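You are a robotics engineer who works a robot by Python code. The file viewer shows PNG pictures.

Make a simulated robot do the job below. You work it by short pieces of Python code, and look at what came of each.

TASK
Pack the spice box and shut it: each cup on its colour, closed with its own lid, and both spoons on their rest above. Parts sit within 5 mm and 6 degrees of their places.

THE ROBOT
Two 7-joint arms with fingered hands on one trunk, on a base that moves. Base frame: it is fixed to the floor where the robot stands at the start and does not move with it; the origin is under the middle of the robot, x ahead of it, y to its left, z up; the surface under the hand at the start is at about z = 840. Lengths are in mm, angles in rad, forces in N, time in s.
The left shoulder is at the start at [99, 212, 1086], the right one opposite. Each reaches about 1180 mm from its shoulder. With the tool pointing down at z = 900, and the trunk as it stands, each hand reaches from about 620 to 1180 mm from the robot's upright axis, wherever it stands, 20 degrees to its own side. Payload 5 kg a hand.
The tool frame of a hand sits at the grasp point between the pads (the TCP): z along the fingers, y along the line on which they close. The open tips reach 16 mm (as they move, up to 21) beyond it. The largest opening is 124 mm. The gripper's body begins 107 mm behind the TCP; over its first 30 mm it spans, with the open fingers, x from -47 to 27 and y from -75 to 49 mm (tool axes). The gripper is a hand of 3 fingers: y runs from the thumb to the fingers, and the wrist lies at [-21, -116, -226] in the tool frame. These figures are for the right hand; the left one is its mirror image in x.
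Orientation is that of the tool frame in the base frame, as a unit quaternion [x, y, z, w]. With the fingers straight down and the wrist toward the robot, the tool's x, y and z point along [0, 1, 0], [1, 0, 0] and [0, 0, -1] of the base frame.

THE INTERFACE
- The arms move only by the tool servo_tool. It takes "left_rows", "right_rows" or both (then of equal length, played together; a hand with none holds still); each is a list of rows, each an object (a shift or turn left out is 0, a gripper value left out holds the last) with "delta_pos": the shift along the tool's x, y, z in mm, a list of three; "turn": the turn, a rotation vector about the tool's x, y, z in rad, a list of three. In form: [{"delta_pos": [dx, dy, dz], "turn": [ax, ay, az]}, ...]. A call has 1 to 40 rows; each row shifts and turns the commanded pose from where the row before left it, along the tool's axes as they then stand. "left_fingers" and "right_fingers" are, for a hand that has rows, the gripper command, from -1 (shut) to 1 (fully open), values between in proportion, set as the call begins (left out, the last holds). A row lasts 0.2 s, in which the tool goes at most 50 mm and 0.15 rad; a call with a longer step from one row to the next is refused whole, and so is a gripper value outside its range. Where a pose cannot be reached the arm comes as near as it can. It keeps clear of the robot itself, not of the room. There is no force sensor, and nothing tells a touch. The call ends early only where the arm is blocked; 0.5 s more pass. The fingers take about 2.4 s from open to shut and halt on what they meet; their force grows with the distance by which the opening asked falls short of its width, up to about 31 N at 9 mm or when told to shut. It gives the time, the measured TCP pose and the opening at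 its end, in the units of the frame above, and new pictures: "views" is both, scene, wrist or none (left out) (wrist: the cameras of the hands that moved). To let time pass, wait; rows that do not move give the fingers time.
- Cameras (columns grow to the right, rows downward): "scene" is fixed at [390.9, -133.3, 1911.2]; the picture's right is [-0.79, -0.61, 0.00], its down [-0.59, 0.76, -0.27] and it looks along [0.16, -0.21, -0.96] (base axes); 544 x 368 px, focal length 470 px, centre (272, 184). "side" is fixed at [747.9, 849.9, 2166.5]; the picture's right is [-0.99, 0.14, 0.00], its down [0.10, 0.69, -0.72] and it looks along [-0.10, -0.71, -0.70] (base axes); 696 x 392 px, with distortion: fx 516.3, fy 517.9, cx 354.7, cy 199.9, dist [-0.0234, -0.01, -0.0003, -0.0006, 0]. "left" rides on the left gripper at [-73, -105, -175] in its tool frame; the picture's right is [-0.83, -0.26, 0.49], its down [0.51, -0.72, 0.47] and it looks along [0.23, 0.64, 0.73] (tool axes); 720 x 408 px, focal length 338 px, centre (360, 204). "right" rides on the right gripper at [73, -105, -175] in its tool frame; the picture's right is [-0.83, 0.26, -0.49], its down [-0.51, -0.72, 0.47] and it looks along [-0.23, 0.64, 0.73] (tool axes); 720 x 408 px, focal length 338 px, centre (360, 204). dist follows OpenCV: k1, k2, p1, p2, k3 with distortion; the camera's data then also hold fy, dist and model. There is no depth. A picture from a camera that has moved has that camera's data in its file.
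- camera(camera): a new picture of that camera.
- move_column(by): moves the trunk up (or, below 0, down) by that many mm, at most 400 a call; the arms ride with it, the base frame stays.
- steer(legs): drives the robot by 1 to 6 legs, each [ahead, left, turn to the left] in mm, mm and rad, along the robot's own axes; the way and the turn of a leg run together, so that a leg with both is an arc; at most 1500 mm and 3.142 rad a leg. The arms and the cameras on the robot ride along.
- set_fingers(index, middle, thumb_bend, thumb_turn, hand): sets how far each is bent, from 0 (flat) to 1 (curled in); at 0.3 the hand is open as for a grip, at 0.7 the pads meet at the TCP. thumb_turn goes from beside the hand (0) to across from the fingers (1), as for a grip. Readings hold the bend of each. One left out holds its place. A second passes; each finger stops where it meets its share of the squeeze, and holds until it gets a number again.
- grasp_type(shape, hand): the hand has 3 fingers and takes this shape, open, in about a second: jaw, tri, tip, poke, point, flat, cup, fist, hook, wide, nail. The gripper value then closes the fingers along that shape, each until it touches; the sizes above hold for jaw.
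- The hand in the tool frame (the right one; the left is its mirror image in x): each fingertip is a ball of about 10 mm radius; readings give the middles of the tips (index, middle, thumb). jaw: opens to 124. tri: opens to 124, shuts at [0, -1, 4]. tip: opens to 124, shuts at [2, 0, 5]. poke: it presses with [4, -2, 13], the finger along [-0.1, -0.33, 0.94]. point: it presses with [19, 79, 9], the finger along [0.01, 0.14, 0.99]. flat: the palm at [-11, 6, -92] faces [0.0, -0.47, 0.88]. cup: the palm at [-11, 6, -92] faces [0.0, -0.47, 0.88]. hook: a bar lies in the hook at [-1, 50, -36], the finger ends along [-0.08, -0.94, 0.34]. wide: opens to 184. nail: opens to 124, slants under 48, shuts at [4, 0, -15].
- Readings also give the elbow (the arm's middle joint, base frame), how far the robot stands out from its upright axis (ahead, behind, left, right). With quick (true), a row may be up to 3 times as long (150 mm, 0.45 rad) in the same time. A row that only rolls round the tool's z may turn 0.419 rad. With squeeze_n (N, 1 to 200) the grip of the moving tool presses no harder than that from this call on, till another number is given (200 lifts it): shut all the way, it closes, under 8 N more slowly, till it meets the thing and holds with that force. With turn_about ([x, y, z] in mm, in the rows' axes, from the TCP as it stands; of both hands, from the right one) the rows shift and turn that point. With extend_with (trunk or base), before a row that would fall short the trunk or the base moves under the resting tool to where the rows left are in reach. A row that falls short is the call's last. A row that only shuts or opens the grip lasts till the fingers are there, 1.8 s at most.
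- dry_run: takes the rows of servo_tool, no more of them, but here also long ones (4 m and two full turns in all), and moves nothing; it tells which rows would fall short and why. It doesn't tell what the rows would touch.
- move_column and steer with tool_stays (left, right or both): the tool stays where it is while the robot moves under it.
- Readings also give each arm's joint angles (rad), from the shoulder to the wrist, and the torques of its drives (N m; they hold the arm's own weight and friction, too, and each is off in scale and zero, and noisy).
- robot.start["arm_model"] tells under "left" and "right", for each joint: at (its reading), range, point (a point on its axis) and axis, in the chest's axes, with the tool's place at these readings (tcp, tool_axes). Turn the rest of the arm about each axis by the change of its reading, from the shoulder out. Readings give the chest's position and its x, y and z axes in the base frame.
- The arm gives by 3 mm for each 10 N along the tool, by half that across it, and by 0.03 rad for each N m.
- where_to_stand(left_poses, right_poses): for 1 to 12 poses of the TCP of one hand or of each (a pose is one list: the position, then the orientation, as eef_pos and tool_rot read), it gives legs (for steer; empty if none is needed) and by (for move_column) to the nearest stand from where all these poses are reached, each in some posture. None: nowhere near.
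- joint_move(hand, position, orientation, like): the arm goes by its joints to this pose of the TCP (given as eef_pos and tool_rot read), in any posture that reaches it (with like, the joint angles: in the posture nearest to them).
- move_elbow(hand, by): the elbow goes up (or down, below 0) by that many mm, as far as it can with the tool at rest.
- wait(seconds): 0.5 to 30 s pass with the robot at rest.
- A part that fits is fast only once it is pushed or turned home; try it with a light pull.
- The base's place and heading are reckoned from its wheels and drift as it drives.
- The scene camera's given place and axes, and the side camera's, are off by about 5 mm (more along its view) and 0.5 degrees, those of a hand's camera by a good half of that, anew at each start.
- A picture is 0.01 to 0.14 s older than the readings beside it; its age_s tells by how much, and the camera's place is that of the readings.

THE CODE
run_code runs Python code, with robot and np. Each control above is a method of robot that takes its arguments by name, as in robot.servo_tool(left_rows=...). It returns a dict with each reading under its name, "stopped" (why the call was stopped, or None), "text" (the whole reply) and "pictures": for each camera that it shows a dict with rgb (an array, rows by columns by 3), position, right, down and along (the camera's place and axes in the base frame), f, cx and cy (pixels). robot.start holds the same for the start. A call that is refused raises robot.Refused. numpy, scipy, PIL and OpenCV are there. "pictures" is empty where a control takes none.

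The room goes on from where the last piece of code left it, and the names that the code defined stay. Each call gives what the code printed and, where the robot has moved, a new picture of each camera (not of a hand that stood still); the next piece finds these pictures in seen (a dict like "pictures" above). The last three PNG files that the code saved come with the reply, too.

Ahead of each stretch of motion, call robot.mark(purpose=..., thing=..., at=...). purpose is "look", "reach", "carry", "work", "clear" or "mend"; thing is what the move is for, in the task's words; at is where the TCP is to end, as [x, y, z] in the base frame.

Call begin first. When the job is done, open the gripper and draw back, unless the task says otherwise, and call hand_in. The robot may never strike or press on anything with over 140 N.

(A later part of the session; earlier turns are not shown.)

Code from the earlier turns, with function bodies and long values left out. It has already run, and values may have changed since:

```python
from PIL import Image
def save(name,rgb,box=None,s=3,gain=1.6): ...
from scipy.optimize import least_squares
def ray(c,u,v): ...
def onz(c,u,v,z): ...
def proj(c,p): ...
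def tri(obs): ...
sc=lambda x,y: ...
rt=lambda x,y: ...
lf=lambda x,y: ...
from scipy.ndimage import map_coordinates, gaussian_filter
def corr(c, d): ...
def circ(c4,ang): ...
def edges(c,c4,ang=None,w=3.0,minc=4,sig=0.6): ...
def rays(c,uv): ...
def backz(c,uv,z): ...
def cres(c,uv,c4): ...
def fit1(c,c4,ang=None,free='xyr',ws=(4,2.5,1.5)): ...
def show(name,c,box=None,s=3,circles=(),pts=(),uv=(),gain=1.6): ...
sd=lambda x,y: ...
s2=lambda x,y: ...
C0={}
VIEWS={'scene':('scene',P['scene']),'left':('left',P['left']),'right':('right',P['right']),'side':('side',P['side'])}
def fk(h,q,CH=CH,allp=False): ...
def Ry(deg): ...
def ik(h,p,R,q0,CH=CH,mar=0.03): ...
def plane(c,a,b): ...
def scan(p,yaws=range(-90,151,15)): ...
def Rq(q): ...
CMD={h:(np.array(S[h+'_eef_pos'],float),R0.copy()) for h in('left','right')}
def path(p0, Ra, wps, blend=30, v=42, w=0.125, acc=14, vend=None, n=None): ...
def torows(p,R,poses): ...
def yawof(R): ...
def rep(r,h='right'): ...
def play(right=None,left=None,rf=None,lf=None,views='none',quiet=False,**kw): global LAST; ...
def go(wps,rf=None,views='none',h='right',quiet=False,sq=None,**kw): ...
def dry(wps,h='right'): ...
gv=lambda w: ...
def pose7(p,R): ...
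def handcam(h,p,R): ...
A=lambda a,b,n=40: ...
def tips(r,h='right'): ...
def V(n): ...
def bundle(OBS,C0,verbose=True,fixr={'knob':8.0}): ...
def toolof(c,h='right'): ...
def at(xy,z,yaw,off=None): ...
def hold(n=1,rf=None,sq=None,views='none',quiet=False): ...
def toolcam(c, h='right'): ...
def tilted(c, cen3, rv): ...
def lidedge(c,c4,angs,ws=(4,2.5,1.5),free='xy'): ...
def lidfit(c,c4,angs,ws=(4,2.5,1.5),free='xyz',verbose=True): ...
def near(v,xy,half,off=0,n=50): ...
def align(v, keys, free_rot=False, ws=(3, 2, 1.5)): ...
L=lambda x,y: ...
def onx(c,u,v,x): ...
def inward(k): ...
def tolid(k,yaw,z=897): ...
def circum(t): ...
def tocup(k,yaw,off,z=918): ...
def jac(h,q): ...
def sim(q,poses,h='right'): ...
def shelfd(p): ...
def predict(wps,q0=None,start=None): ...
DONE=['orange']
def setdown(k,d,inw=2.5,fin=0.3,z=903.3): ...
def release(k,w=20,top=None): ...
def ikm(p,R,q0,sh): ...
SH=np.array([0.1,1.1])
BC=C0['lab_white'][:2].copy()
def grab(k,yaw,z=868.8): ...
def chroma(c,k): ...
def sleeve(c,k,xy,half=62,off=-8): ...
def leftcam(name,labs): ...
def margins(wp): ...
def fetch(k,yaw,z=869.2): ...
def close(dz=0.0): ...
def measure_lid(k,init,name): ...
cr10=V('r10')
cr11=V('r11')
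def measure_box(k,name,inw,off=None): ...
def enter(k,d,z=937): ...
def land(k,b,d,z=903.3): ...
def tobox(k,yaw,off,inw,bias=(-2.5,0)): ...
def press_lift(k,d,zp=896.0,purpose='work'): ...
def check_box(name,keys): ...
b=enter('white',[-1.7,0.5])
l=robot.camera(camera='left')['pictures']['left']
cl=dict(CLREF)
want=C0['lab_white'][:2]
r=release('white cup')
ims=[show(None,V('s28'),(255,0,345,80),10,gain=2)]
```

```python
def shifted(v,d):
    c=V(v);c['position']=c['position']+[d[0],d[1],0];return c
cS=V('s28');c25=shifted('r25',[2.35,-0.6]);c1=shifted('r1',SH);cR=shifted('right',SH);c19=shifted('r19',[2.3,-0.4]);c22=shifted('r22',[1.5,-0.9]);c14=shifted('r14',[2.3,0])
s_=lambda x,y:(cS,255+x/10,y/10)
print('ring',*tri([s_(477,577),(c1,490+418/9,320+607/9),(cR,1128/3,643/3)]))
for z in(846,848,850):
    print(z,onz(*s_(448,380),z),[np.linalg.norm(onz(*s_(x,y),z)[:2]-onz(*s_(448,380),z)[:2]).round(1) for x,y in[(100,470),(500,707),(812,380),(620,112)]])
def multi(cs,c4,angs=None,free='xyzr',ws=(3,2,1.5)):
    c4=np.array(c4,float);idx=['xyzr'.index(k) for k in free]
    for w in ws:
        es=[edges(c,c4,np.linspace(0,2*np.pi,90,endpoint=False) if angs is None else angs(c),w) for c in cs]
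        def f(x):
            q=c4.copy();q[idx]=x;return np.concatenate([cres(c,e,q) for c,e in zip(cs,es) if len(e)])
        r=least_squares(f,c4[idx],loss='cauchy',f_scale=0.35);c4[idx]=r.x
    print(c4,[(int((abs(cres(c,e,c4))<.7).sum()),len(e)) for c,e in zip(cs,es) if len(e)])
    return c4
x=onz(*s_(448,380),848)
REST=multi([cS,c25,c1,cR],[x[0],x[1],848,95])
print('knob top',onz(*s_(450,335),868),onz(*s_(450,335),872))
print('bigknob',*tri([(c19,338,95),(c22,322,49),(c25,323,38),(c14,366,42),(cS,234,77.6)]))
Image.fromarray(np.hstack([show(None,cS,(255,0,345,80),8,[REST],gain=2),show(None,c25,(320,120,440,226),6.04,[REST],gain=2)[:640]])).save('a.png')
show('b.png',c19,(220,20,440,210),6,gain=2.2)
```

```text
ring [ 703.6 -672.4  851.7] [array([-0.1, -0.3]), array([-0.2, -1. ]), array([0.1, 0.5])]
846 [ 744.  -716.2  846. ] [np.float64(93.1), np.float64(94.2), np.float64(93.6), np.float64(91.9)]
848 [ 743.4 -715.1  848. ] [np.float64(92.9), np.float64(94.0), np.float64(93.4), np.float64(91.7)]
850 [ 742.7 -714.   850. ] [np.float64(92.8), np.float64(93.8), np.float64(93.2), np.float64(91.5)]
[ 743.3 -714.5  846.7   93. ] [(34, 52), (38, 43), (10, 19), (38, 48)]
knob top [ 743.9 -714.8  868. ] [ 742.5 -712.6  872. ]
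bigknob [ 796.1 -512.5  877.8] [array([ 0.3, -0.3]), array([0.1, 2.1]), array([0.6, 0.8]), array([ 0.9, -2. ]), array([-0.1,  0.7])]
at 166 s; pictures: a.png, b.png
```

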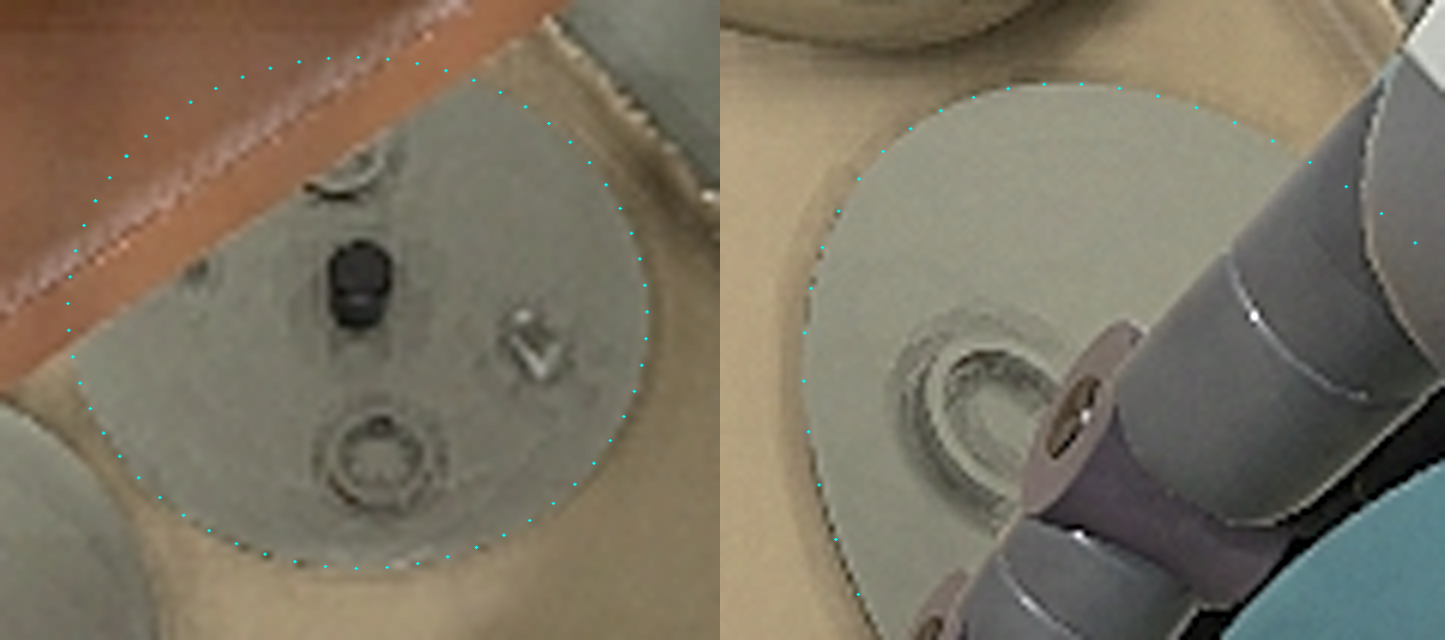

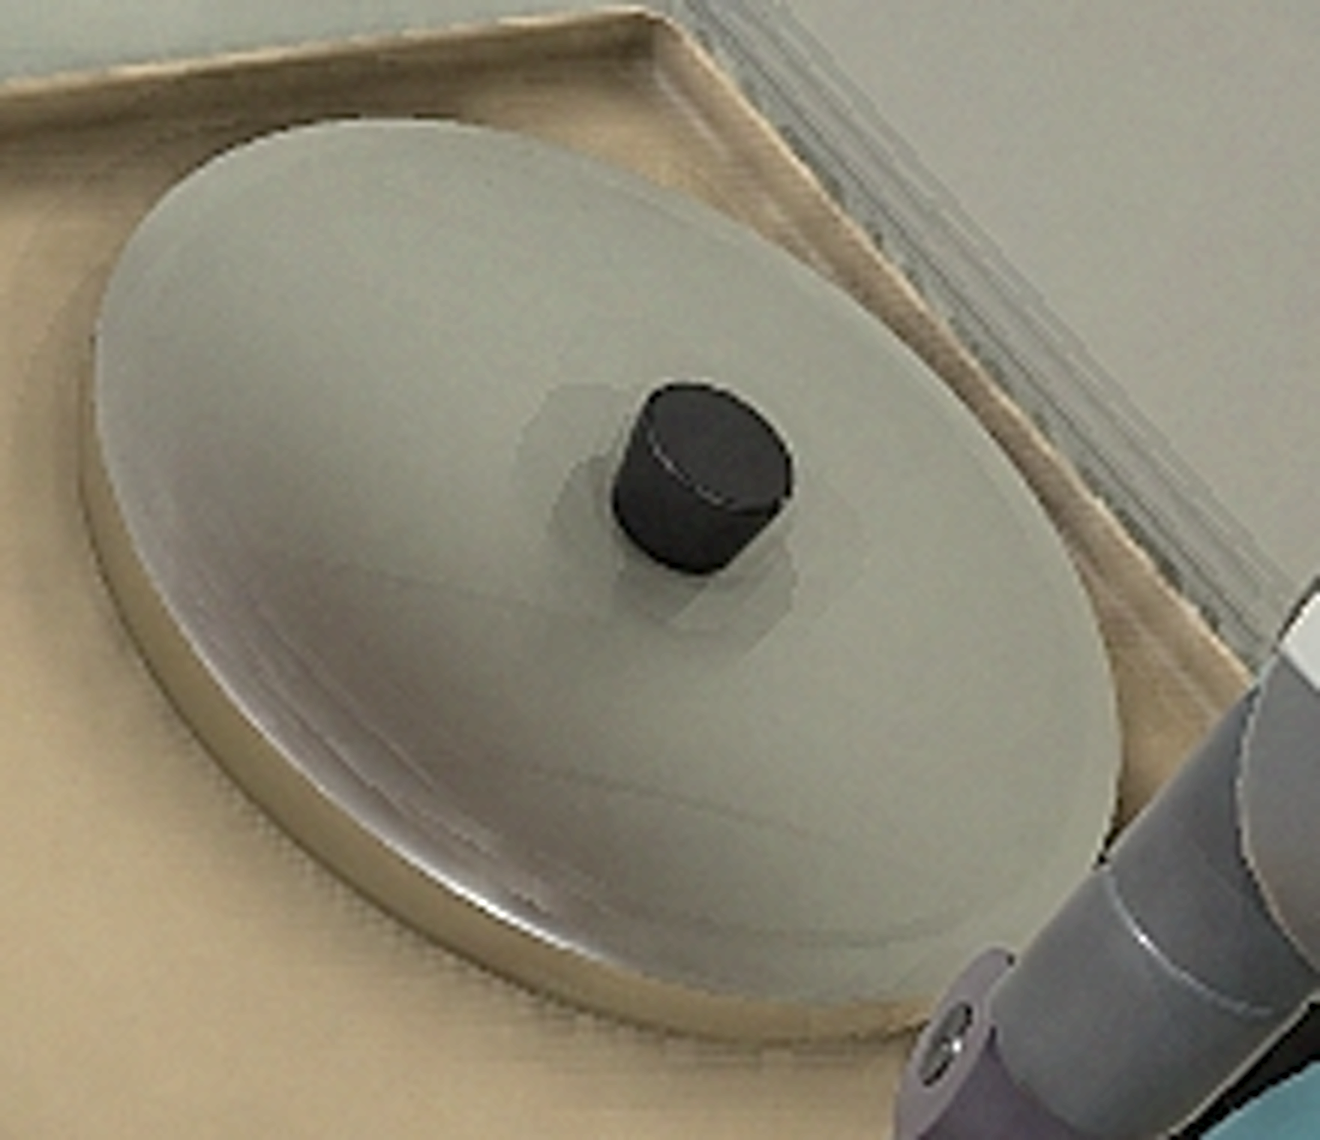

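```python
for nme,(x,y) in {'fork1 a':(653,397),'fork1 b':(690,455),'fork1 mid':(668,432),'fork2':(245,340),'ring2':(432,195)}.items():
    print(nme,[ (onz(*s_(x,y),z)[:2]-REST[:2]).round(1).tolist() for z in(850,856)])
c2=shifted('r2',SH)
S1=multi([c1,c2,cR,c14],[402.7,-529,853,12.5],ws=(3,2,1.5))
S2=multi([c1,c2,cR,c14],[376.7,-626,853,12.5],ws=(3,2,1.5))
show('a.png',c2,(160,170,300,408),6,[S1,S2],gain=2)
show('b.png',c14,(0,190,130,408),6,[S1,S2],gain=2)
```

```text
fork1 a [[-45.4, -27.0], [-47.2, -23.6]]
fork1 b [[-62.7, -19.1], [-64.4, -15.7]]
fork1 mid [[-54.4, -21.1], [-56.1, -17.7]]
fork2 [[48.0, 22.5], [45.7, 25.6]]
ring2 [[34.8, -40.9], [32.6, -37.4]]
[ 401.2 -528.2  855.5   11.8] [(70, 87), (68, 81), (75, 82), (26, 36)]
[ 375.  -624.9  856.5   11.7] [(50, 71), (46, 73), (55, 86), (44, 55)]
at 166 s; pictures: a.png, b.png
```

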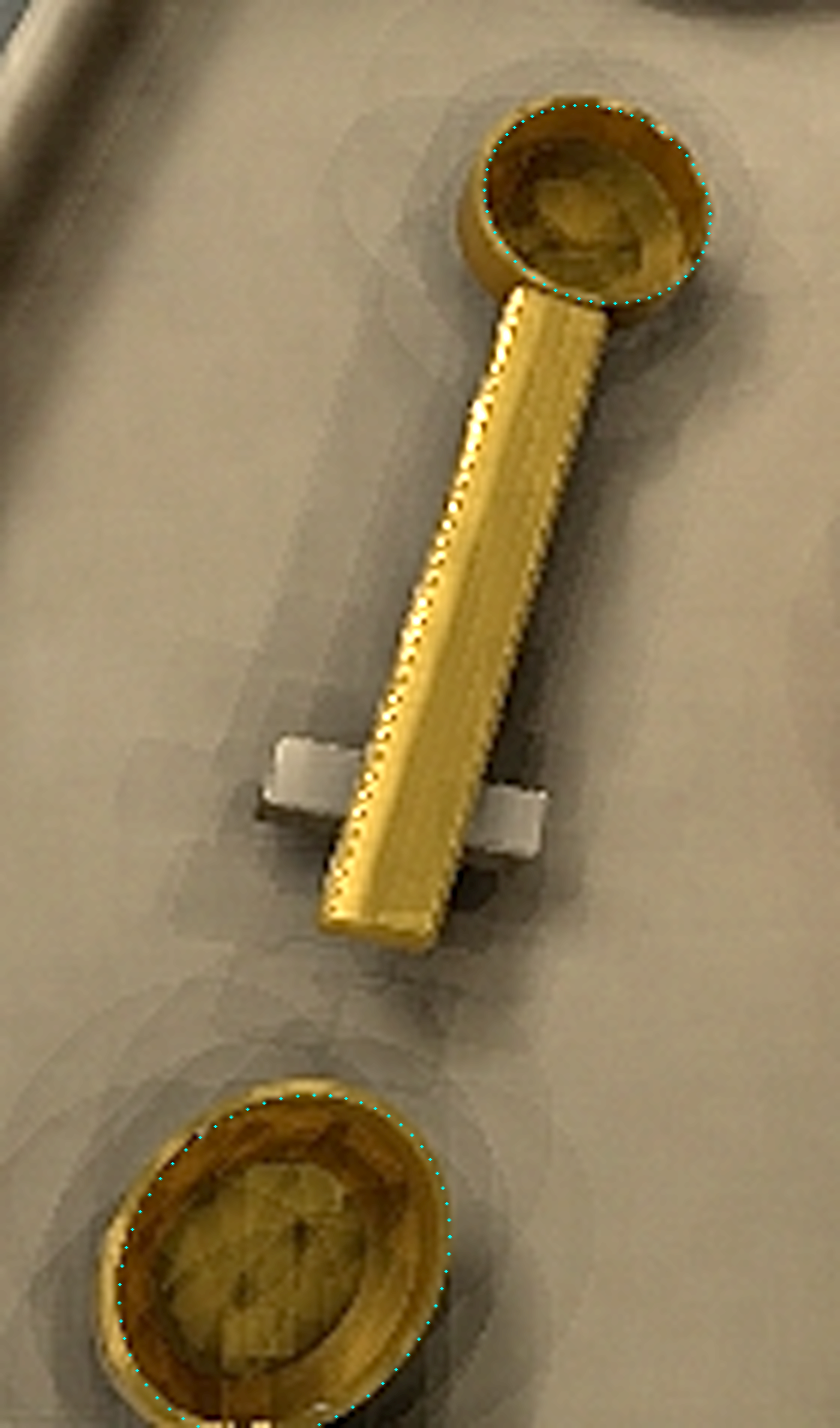

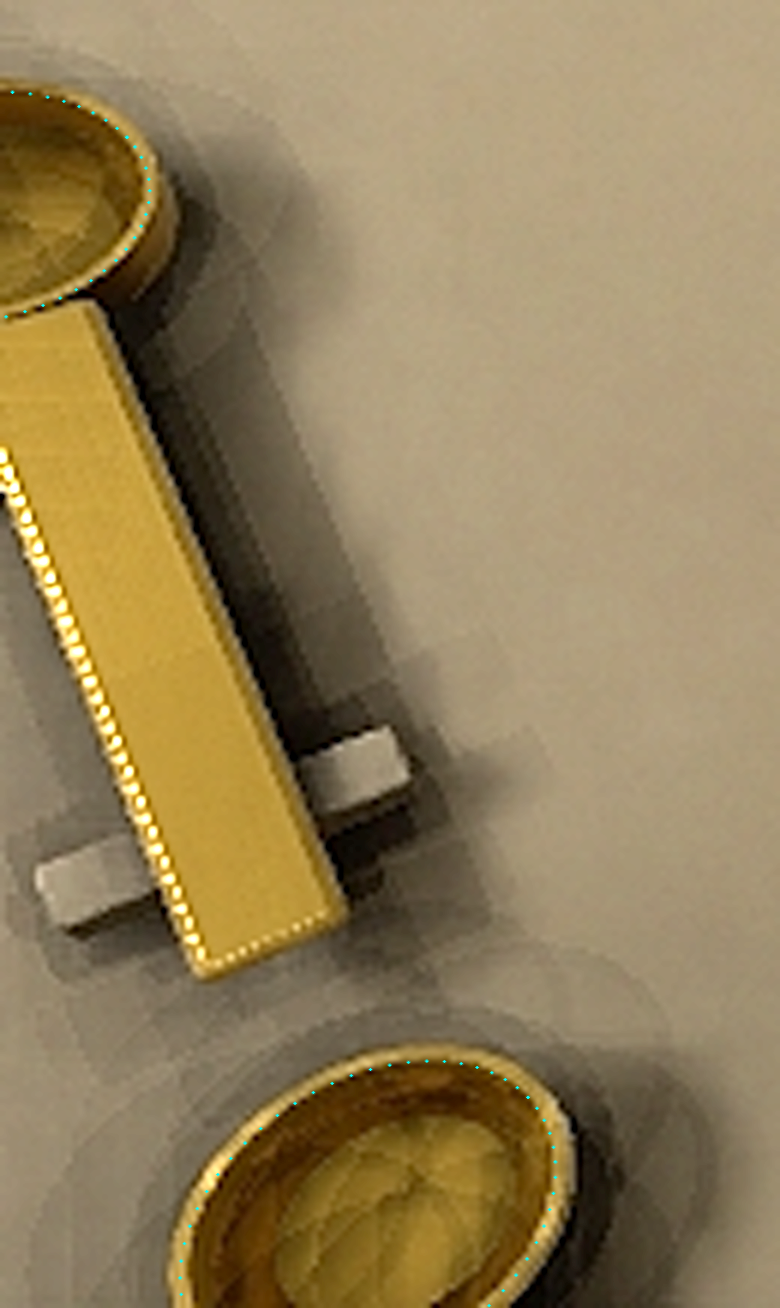

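```python
c23=shifted('r23',[2.7,-1.2]);c27=shifted('r27',[2.25,0.25]);c30=shifted('r30',[3.1,1.0])
far=lambda h:(lambda c:near(c,BC,h,off=180,n=70))
print('rim');RIM=multi([cr10,cr11,c23,c27,c30,CLREF],[*BC,930,97],far(80),ws=(2.5,2,1.5))
print('rim all');RIM=multi([cr10,cr11,c23,c27,c30,CLREF],RIM,None,ws=(2,1.5))
def darkline(c,c4,ang,w=3):
    im=gaussian_filter(c['rgb'].astype(float).sum(2),0.6);p=proj(c,circ(c4,ang));t=proj(c,circ(c4,ang+.01))-p;t/=np.linalg.norm(t,axis=1)[:,None]
    n=np.stack([t[:,1],-t[:,0]],1);s=np.arange(-w,w+.01,.1);o=[]
    for a,b in zip(p,n):
        q=a+np.outer(s,b)-.5;v=map_coordinates(im,[q[:,1],q[:,0]],order=1);i=np.argmin(v)
        if 3<i<len(s)-4 and min(v[0],v[-1])-v[i]>12:o.append(a+s[i]*b)
    return np.array(o)
cs=[cr10,cr11,c23,c27,c30,CLREF];L4=np.array([*BC,902,93.5])
for w in(3,2.5):
    es=[darkline(c,L4,near(c,BC,100,off=180,n=80),w) for c in cs]
    L4=least_squares(lambda x:np.concatenate([cres(c,e,x) for c,e in zip(cs,es)]),L4,loss='cauchy',f_scale=.4).x
print('ledge',L4,BC)
pc,Rc=CMD['right']
for yg in(60,75):
    wp=[(np.array([pc[0],pc[1],985]),Rc),at(REST,945,yg),at(REST,865,yg)];margins(wp)
seat=lambda y:BC-49*np.array([np.cos(np.radians(y)),np.sin(np.radians(y))])
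for y,sp in((-55,(393,-562)),(-62,(393,-562)),(118,(367,-659)),(125,(367,-659))):
    wp=[(np.array([pc[0],pc[1],985]),Rc),at(sp,945,-15),at(sp,862,-15),at(sp,975,-15),at(seat(y),975,y),at(seat(y),919,y)];print(y);margins(wp);dry(wp)
```

```text
rim
[ 794.6 -172.3  932.8   95.1] [(34, 46), (25, 33), (23, 50), (50, 55), (27, 40), (54, 70)]
rim all
[ 795.6 -172.6  932.3   95.7] [(55, 66), (34, 54), (43, 65), (63, 81), (29, 50), (78, 88)]
ledge [ 795.6 -172.4  903.2   92.5] [ 796.2 -172.5]
margin [-3.63, -0.86, 0.33, -1.18, -2.61, -3.37, -0.48] shelf 2 end [-4.78, 3.43, 2.24, 0.98, 5.47, 5.38, 3.48]
margin [-7.87, -10.93, -8.67, -8.42, -5.59, -3.63, -11.61] shelf 196 end [-9.02, 11.67, 11.24, 8.74, 8.46, -1.73, -7.85]
-55
margin [0.76, 0.11, 1.22, 0.17, 0.78, 0.28, 0.91] shelf 156 end [-0.4, 2.45, 0.98, 1.89, 1.33, -1.55, 2.09]
every row is in reach
right fingertips at the last pose, as now bent (base frame): [[791.0, -143.0, 914.0], [772.0, -157.0, 914.0], [762.0, -114.0, 916.0]]
-62
margin [0.74, 0.07, 1.22, 0.17, 0.78, 0.28, 0.82] shelf 151 end [-0.41, 2.49, 0.99, 1.84, 1.38, -1.61, 2.18]
every row is in reach
right fingertips at the last pose, as now bent (base frame): [[795.0, -142.0, 914.0], [775.0, -154.0, 914.0], [770.0, -111.0, 916.0]]
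118
margin [0.59, 0.14, 1.14, 0.41, 0.25, 0.3, 1.17] shelf 177 end [-0.57, 2.42, 0.97, 1.13, 2.61, -1.54, -1.83]
every row is in reach
right fingertips at the last pose, as now bent (base frame): [[799.0, -205.0, 914.0], [820.0, -193.0, 914.0], [825.0, -236.0, 916.0]]
125
margin [0.57, 0.09, 1.14, 0.41, 0.25, 0.3, 1.06] shelf 177 end [-0.58, 2.47, 0.97, 1.07, 2.6, -1.63, -1.94]
every row is in reach
right fingertips at the last pose, as now bent (base frame): [[803.0, -204.0, 914.0], [822.0, -190.0, 914.0], [832.0, -233.0, 916.0]]
at 166 s; pictures: scene, side
```

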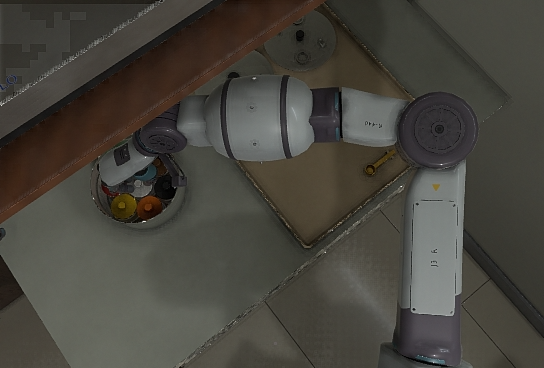

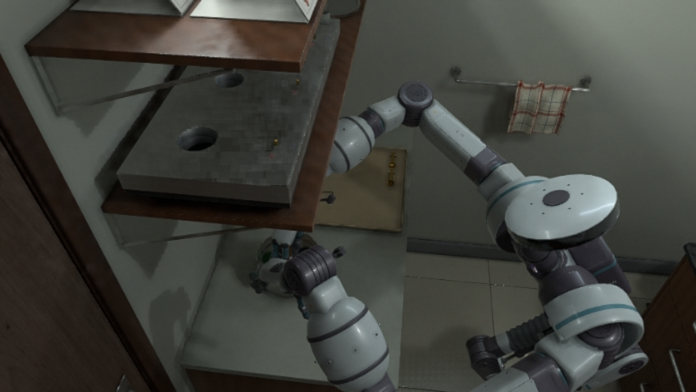

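```python
pc,Rc=CMD['right']
for yg in(-15,0,10):
    wp=[(np.array([pc[0],pc[1],985]),Rc),at(REST,945,yg),at(REST,865,yg),at(REST,975,yg),at(BC,975,yg-44),at(BC,921,yg-44)];print(yg);margins(wp);dry(wp)
```

```text
-15
margin [0.76, 0.08, 1.56, 0.68, 0.77, 0.5, 0.94] shelf 137 end [-0.33, 2.48, 0.85, 1.8, 1.39, -1.47, 2.07]
every row is in reach
right fingertips at the last pose, as now bent (base frame): [[819.0, -185.0, 916.0], [799.0, -198.0, 916.0], [791.0, -154.0, 918.0]]
0
margin [0.76, 0.15, 1.56, 0.65, 0.78, 0.63, 1.14] shelf 148 end [-0.31, 2.41, 0.85, 1.86, 1.3, -1.34, 1.87]
every row is in reach
right fingertips at the last pose, as now bent (base frame): [[821.0, -178.0, 916.0], [805.0, -196.0, 916.0], [787.0, -156.0, 918.0]]
10
margin [0.73, 0.2, 1.56, 0.62, 0.73, 0.73, 1.28] shelf 156 end [-0.3, 2.37, 0.85, 1.89, 1.25, -1.24, 1.72]
every row is in reach
right fingertips at the last pose, as now bent (base frame): [[821.0, -174.0, 916.0], [809.0, -195.0, 916.0], [784.0, -158.0, 918.0]]
at 166 s; pictures: scene, side
```

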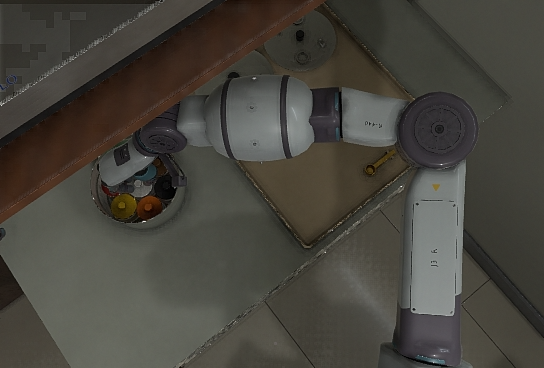

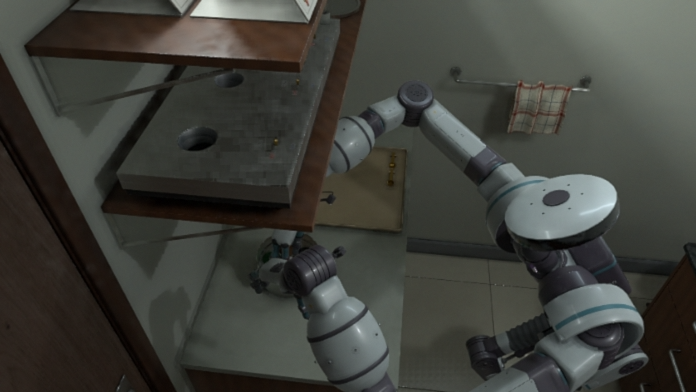

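```python
pc,Rc=CMD['right'];t=at(REST[:2]+[-1,0],925,5,[-4.2,1.0])
robot.mark(purpose='reach',thing='spoon rest',at=t[0].tolist())
b=t[0].copy();b[2]=965
r=go([(np.array([pc[0],pc[1],985]),Rc),(b,t[1]),t],rf=gv(34),blend=[30,25],v=45,acc=12)
check_box('31',DONE)
g=robot.camera(camera='right')['pictures']['right'];VIEWS['r31']=('right',g)
c=V('r31');q,e,m=fit1(c,REST,np.linspace(0,6.28,120),free='xy',ws=(4,2.5,1.5));print(q,q-REST,len(e),m,toolof(g)[0]-CMD['right'][0])
show('a.png',c,(170,170,480,408),4.5,[q,[*q[:2],868,10]],gain=2.2)
```

```text
right t=169.5 stop=None pos=[ 739.6 -709.1  926.3] err=[-1.3  1.3  1.3] rot err=[ 0.1  0.1 -0.1] yaw=4.9 w=33.6 tips=[[8.0, 26.8, 4.8], [-16.4, 26.7, 4.4], [-1.1, -28.1, 3.1]] elbow=[218.3, -571.5, 1146.5] q=[-0.278, 1.787, 0.853, 1.094, 1.998, -0.981, -0.476]
orange left [ 1.  -0.6] 35 0.25 knob [ 0.8 -0. ] 48 scene [1.6 1. ] 28 0.31
green left [ 1.5 -0.7] 40 0.13 knob [0.3 0.2] 47 scene [ 2.1 -0.4] 32 0.31
red left [-0.9  0.5] 38 0.24 knob [-1.3  1.5] 43 scene [-0.5  1.9] 38 0.19
yellow left [-0.  -0.9] 38 0.16 knob [-0.4 -0.5] 48 scene [ 0.4 -0.3] 37 0.23
black left [-0.2 -0.6] 45 0.09 knob [-0.9 -0.5] 46 scene [0.9 0.4] 27 0.35
brown left [ 1.9 -5.5] 30 0.34 knob [ 0.  -1.5] 48 scene [ 0.4 -1.1] 32 0.23
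white left [ 1.8 -0.3] 50 0.1 knob [1.4 0.6] 48 scene [1.9 1. ] 48 0.15
[ 740.7 -714.3  846.7   93. ] [-2.6  0.3  0.   0. ] 55 0.21115032132554423 [-2.6  0.9  2.1]
at 169 s; pictures: scene, right, side, b.png, a.png
```

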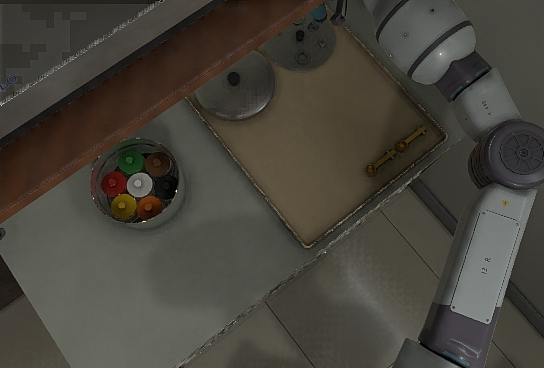

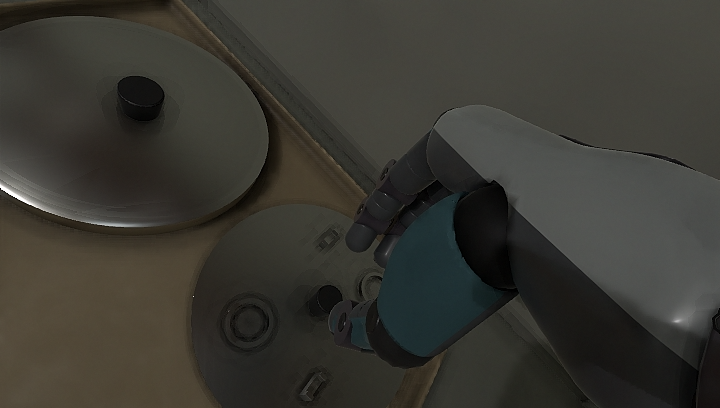

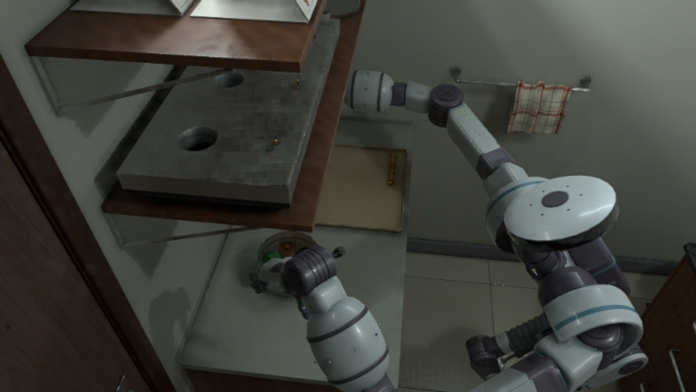

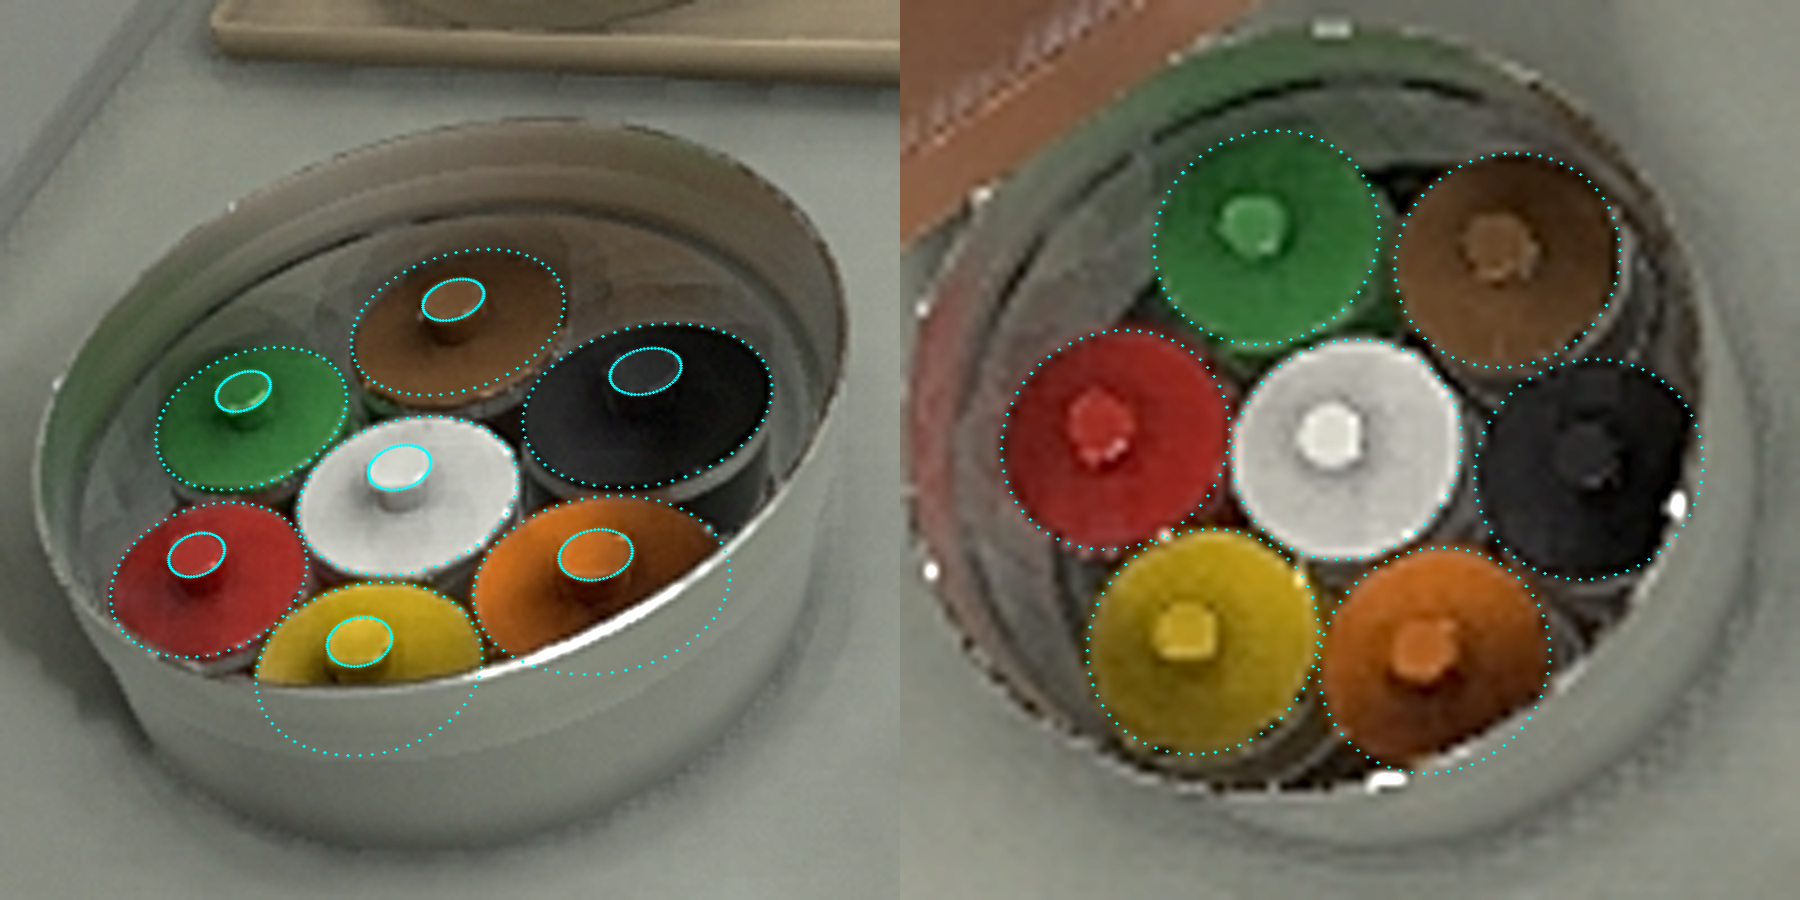

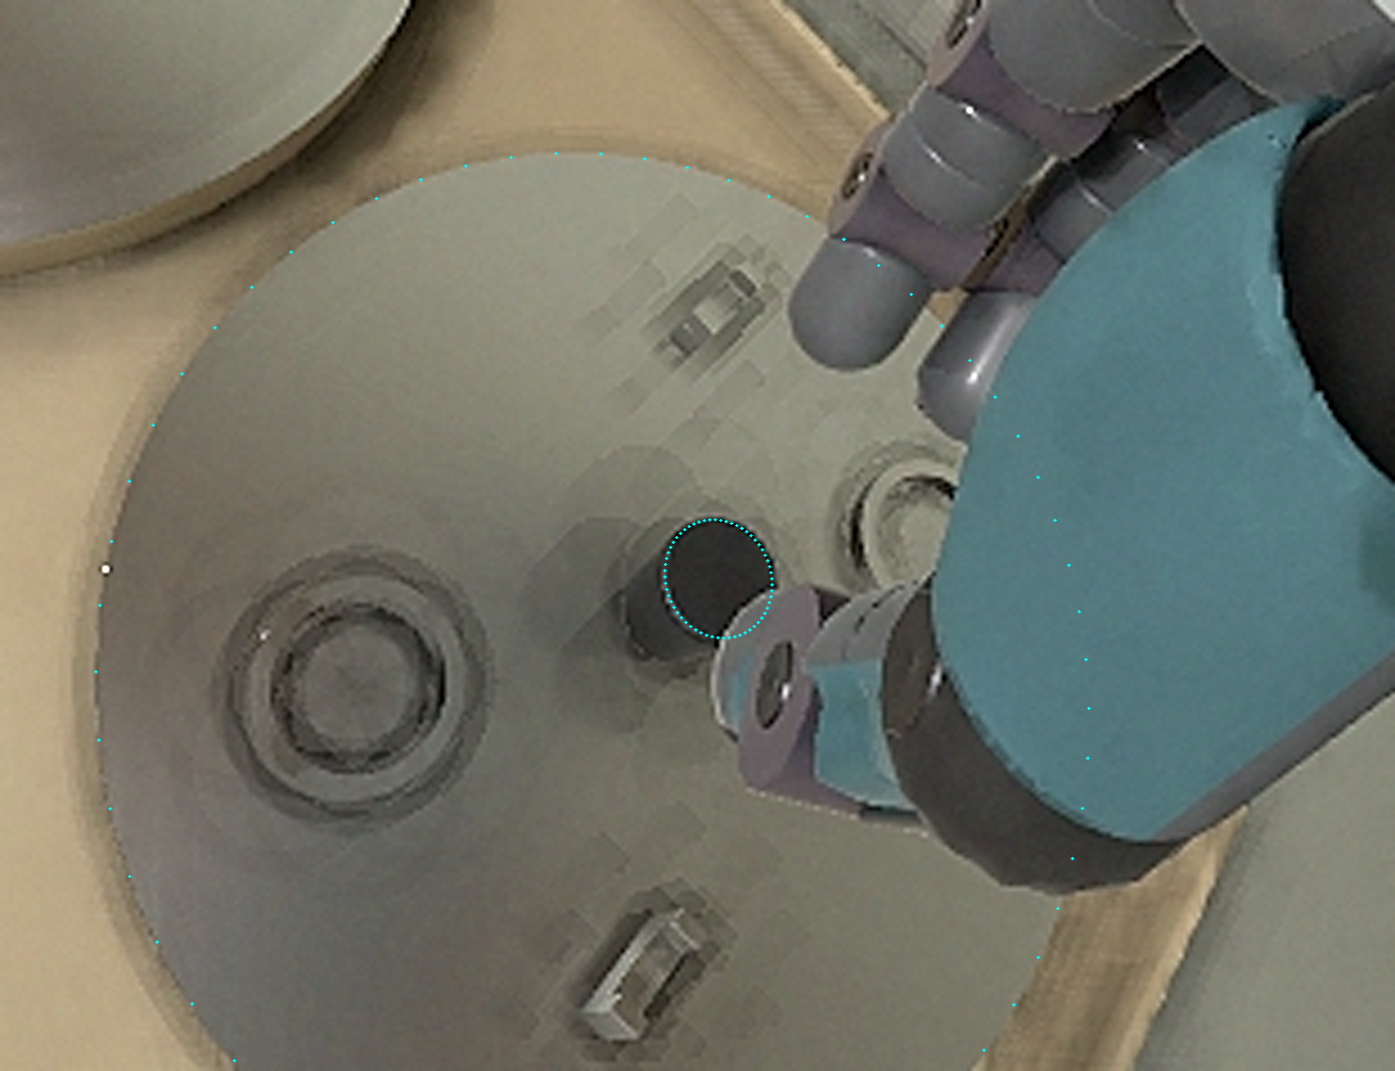

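```python
pc,Rc=CMD['right'];t=pc+Rc@[-0.3,1.2,0];t[2]=864.6
robot.mark(purpose='reach',thing='spoon rest',at=t.tolist())
r=go([(t,Rc)],v=20,acc=9,vend=4)
g=robot.camera(camera='right')['pictures']['right'];VIEWS['r32']=('right',g)
r=play(right=[CMD['right']]*3,rf=-1,squeeze_n=18);print(circum(r['right_fingertips']))
g2=robot.camera(camera='right')['pictures']['right'];VIEWS['r33']=('right',g2)
c=V('r33');q,e,m=fit1(c,[740.7,-714.3,846.7,93],np.linspace(0,6.28,120),free='xy',ws=(4,2.5,1.5));print(q,len(e),m,toolof(g2)[0]-CMD['right'][0])
show('a.png',c,(170,130,480,408),4.5,[q],gain=2.2)
```

```text
right t=171.0 stop=None pos=[ 741.6 -711.4  864.4] err=[-0.5 -0.8 -0.2] rot err=[ 0.1  0.1 -0.1] yaw=4.9 w=33.6 tips=[[8.0, 26.8, 4.8], [-16.4, 26.7, 4.4], [-1.1, -28.1, 3.1]] elbow=[220.2, -576.7, 1133.9] q=[-0.372, 1.784, 0.826, 1.098, 2.066, -0.874, -0.524]
right t=172.8 stop=None pos=[ 741.5 -711.5  864. ] err=[-0.6 -0.9 -0.6] rot err=[ 0.1  0.1 -0.1] yaw=4.9 w=13.6 tips=[[8.5, 15.2, 4.5], [-14.9, 13.1, 3.7], [-0.4, -18.0, 3.5]] elbow=[220.2, -576.7, 1133.9] q=[-0.372, 1.784, 0.826, 1.098, 2.066, -0.874, -0.524]
[-1.9  0.2 18.3]
[ 738.9 -713.5  846.7   93. ] 63 0.26386167597313936 [-2.9 -0.2  0.4]
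at 173 s; pictures: scene, right, side, a.png
```

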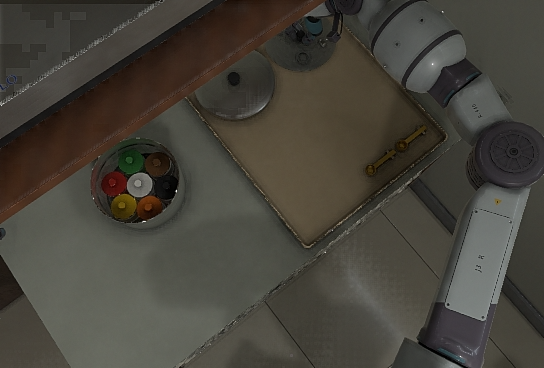

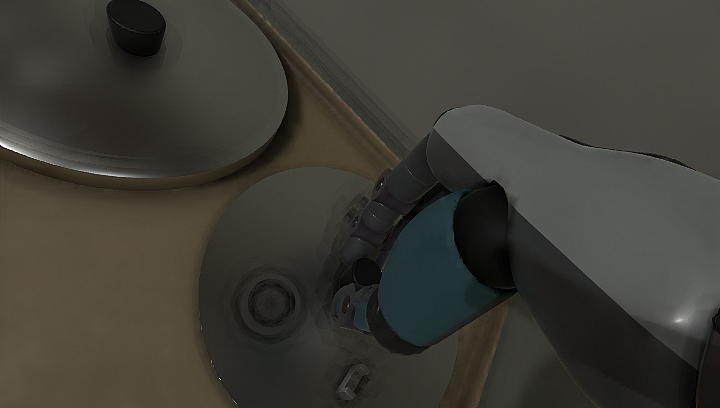

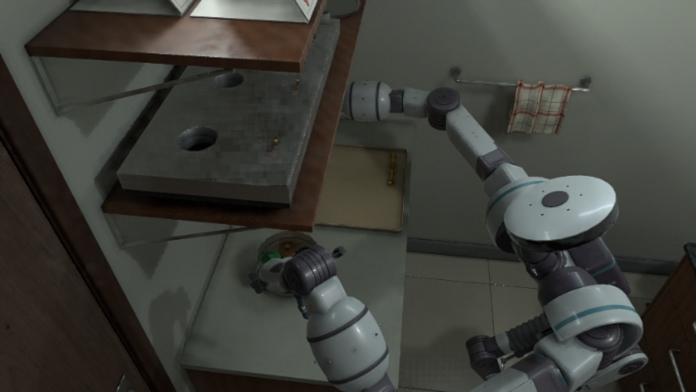

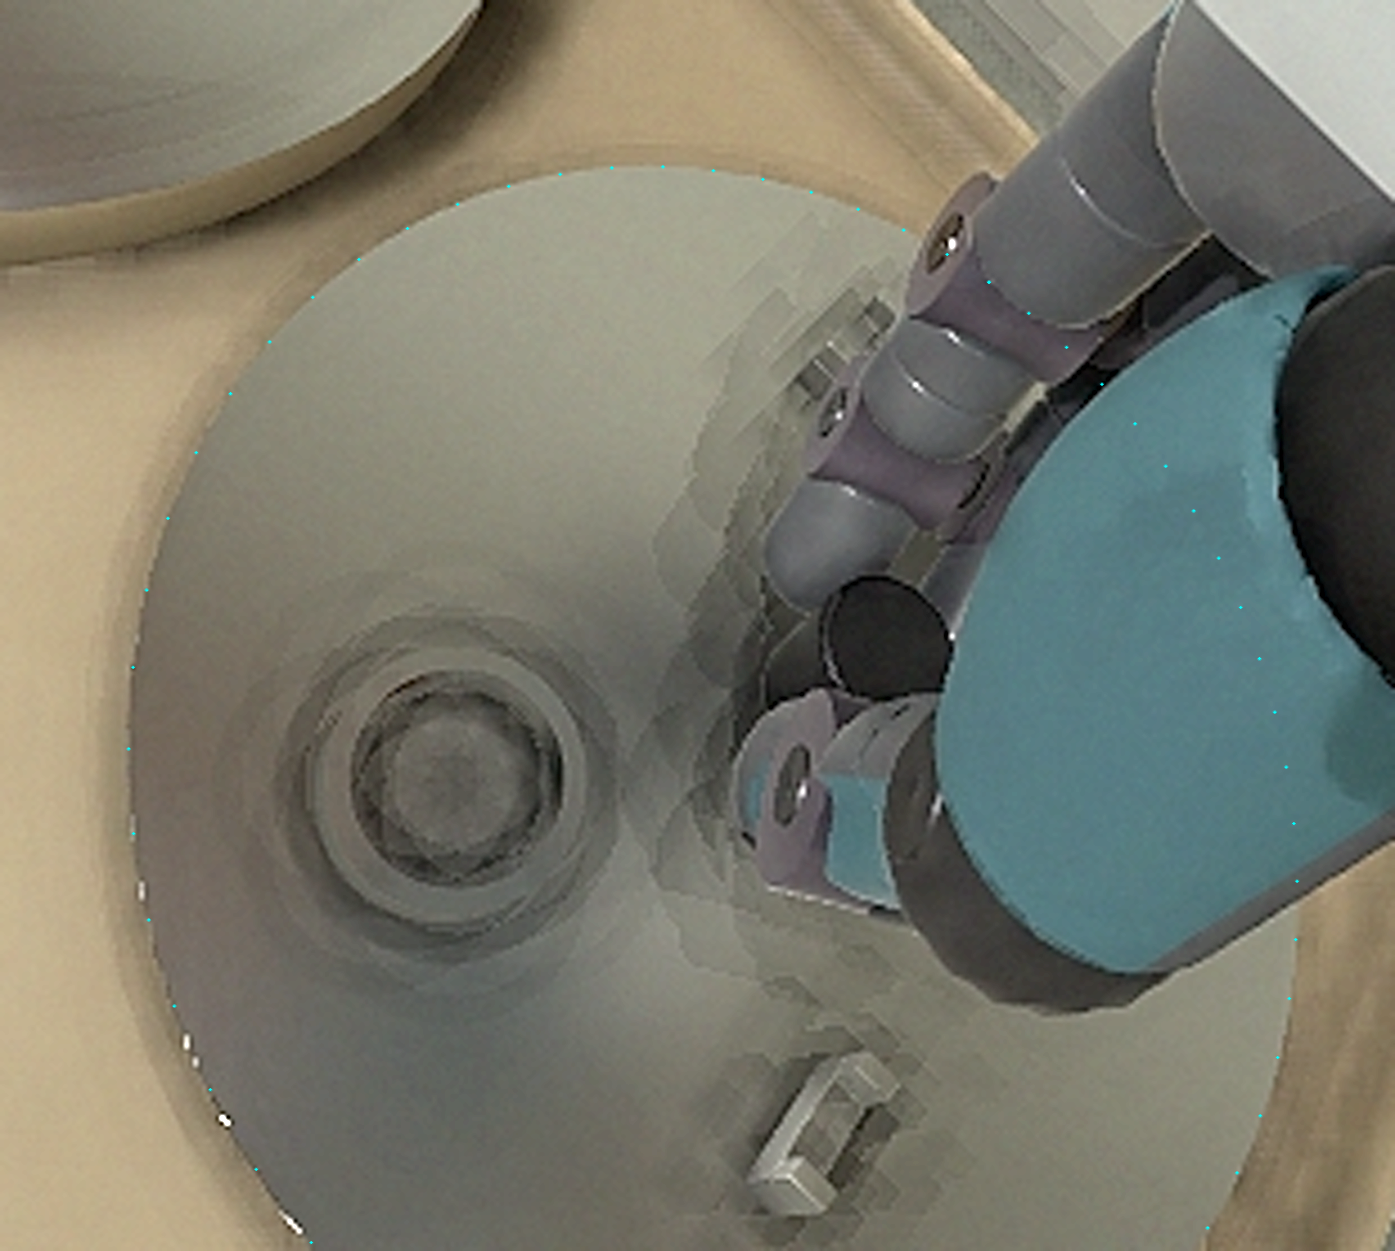

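```python
p,R=toolof(g2);inh=R.T@(np.array([738.9,-713.5,846.7])-p);print(inh)
BOX=np.array([795.8,-172.5])
pc,Rc=CMD['right'];t=at(BOX+[-2.8,0.8],968,-40,inh[:2]+[0.5,1.2])
robot.mark(purpose='carry',thing='spoon rest',at=t[0].tolist())
r=go([(np.array([pc[0],pc[1],975]),Rc),t],blend=55,v=36,acc=8)
g=robot.camera(camera='right')['pictures']['right'];VIEWS['r34']=('right',g)
l=robot.camera(camera='left')['pictures']['left'];cl=dict(CLREF);cl['rgb']=l['rgb']
def disc(g,c4,ws=(4,2.5,1.5)):
    tc=toolcam(g);x=np.array([*c4[:3],0,0.])
    for w in ws:
        ct=tilted(tc,x[:3],[x[3],x[4],0]);e=edges(ct,[*x[:3],c4[3]],np.linspace(0,6.28,160),w)
        f=lambda x_:np.r_[cres(tilted(tc,x_[:3],[x_[3],x_[4],0]),e,[*x_[:3],c4[3]]),x_[3:]/0.3]
        r=least_squares(f,x,loss='cauchy',f_scale=.35);x=r.x
    res=r.fun[:-2];print('disc in hand',x[:3],'tilt',np.degrees(x[3:]),int((abs(res)<.7).sum()),len(res))
    return x,tilted(tc,x[:3],[x[3],x[4],0])
x,ct=disc(g,[*inh,93])
show('a.png',ct,(170,130,500,408),4,[[*x[:3],93]],gain=2)
zc=968.5-x[2]
q,e,m=fit1(cl,[*BOX,zc,93],np.linspace(0,6.28,120),free='xy',ws=(4,2.5,1.5));print('left: rest-box',q[:2]-BOX,len(e),m)
show('b.png',cl,(420,0,680,220),5,[q,[*BOX,932.3,95.7]])
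```

```text
[-2.7 -0.6 18.3]
right t=177.8 stop=None pos=[ 795.6 -169.8  967.6] err=[ 1.7 -0.2 -0.4] rot err=[-0.1 -0.   0.1] yaw=-39.9 w=12.7 tips=[[8.5, 15.2, 4.5], [-16.1, 12.0, 4.9], [0.7, -16.7, 2.4]] elbow=[393.4, -421.9, 1299.8] q=[-0.264, 2.374, 0.897, 1.874, 1.323, -1.358, 1.752]
disc in hand [-2.1 -1.  17.6] tilt [2.3 0.6] 74 83
left: rest-box [-0.1  0.6] 76 0.3801275795572643
at 178 s; pictures: scene, right, side, a.png, b.png
```

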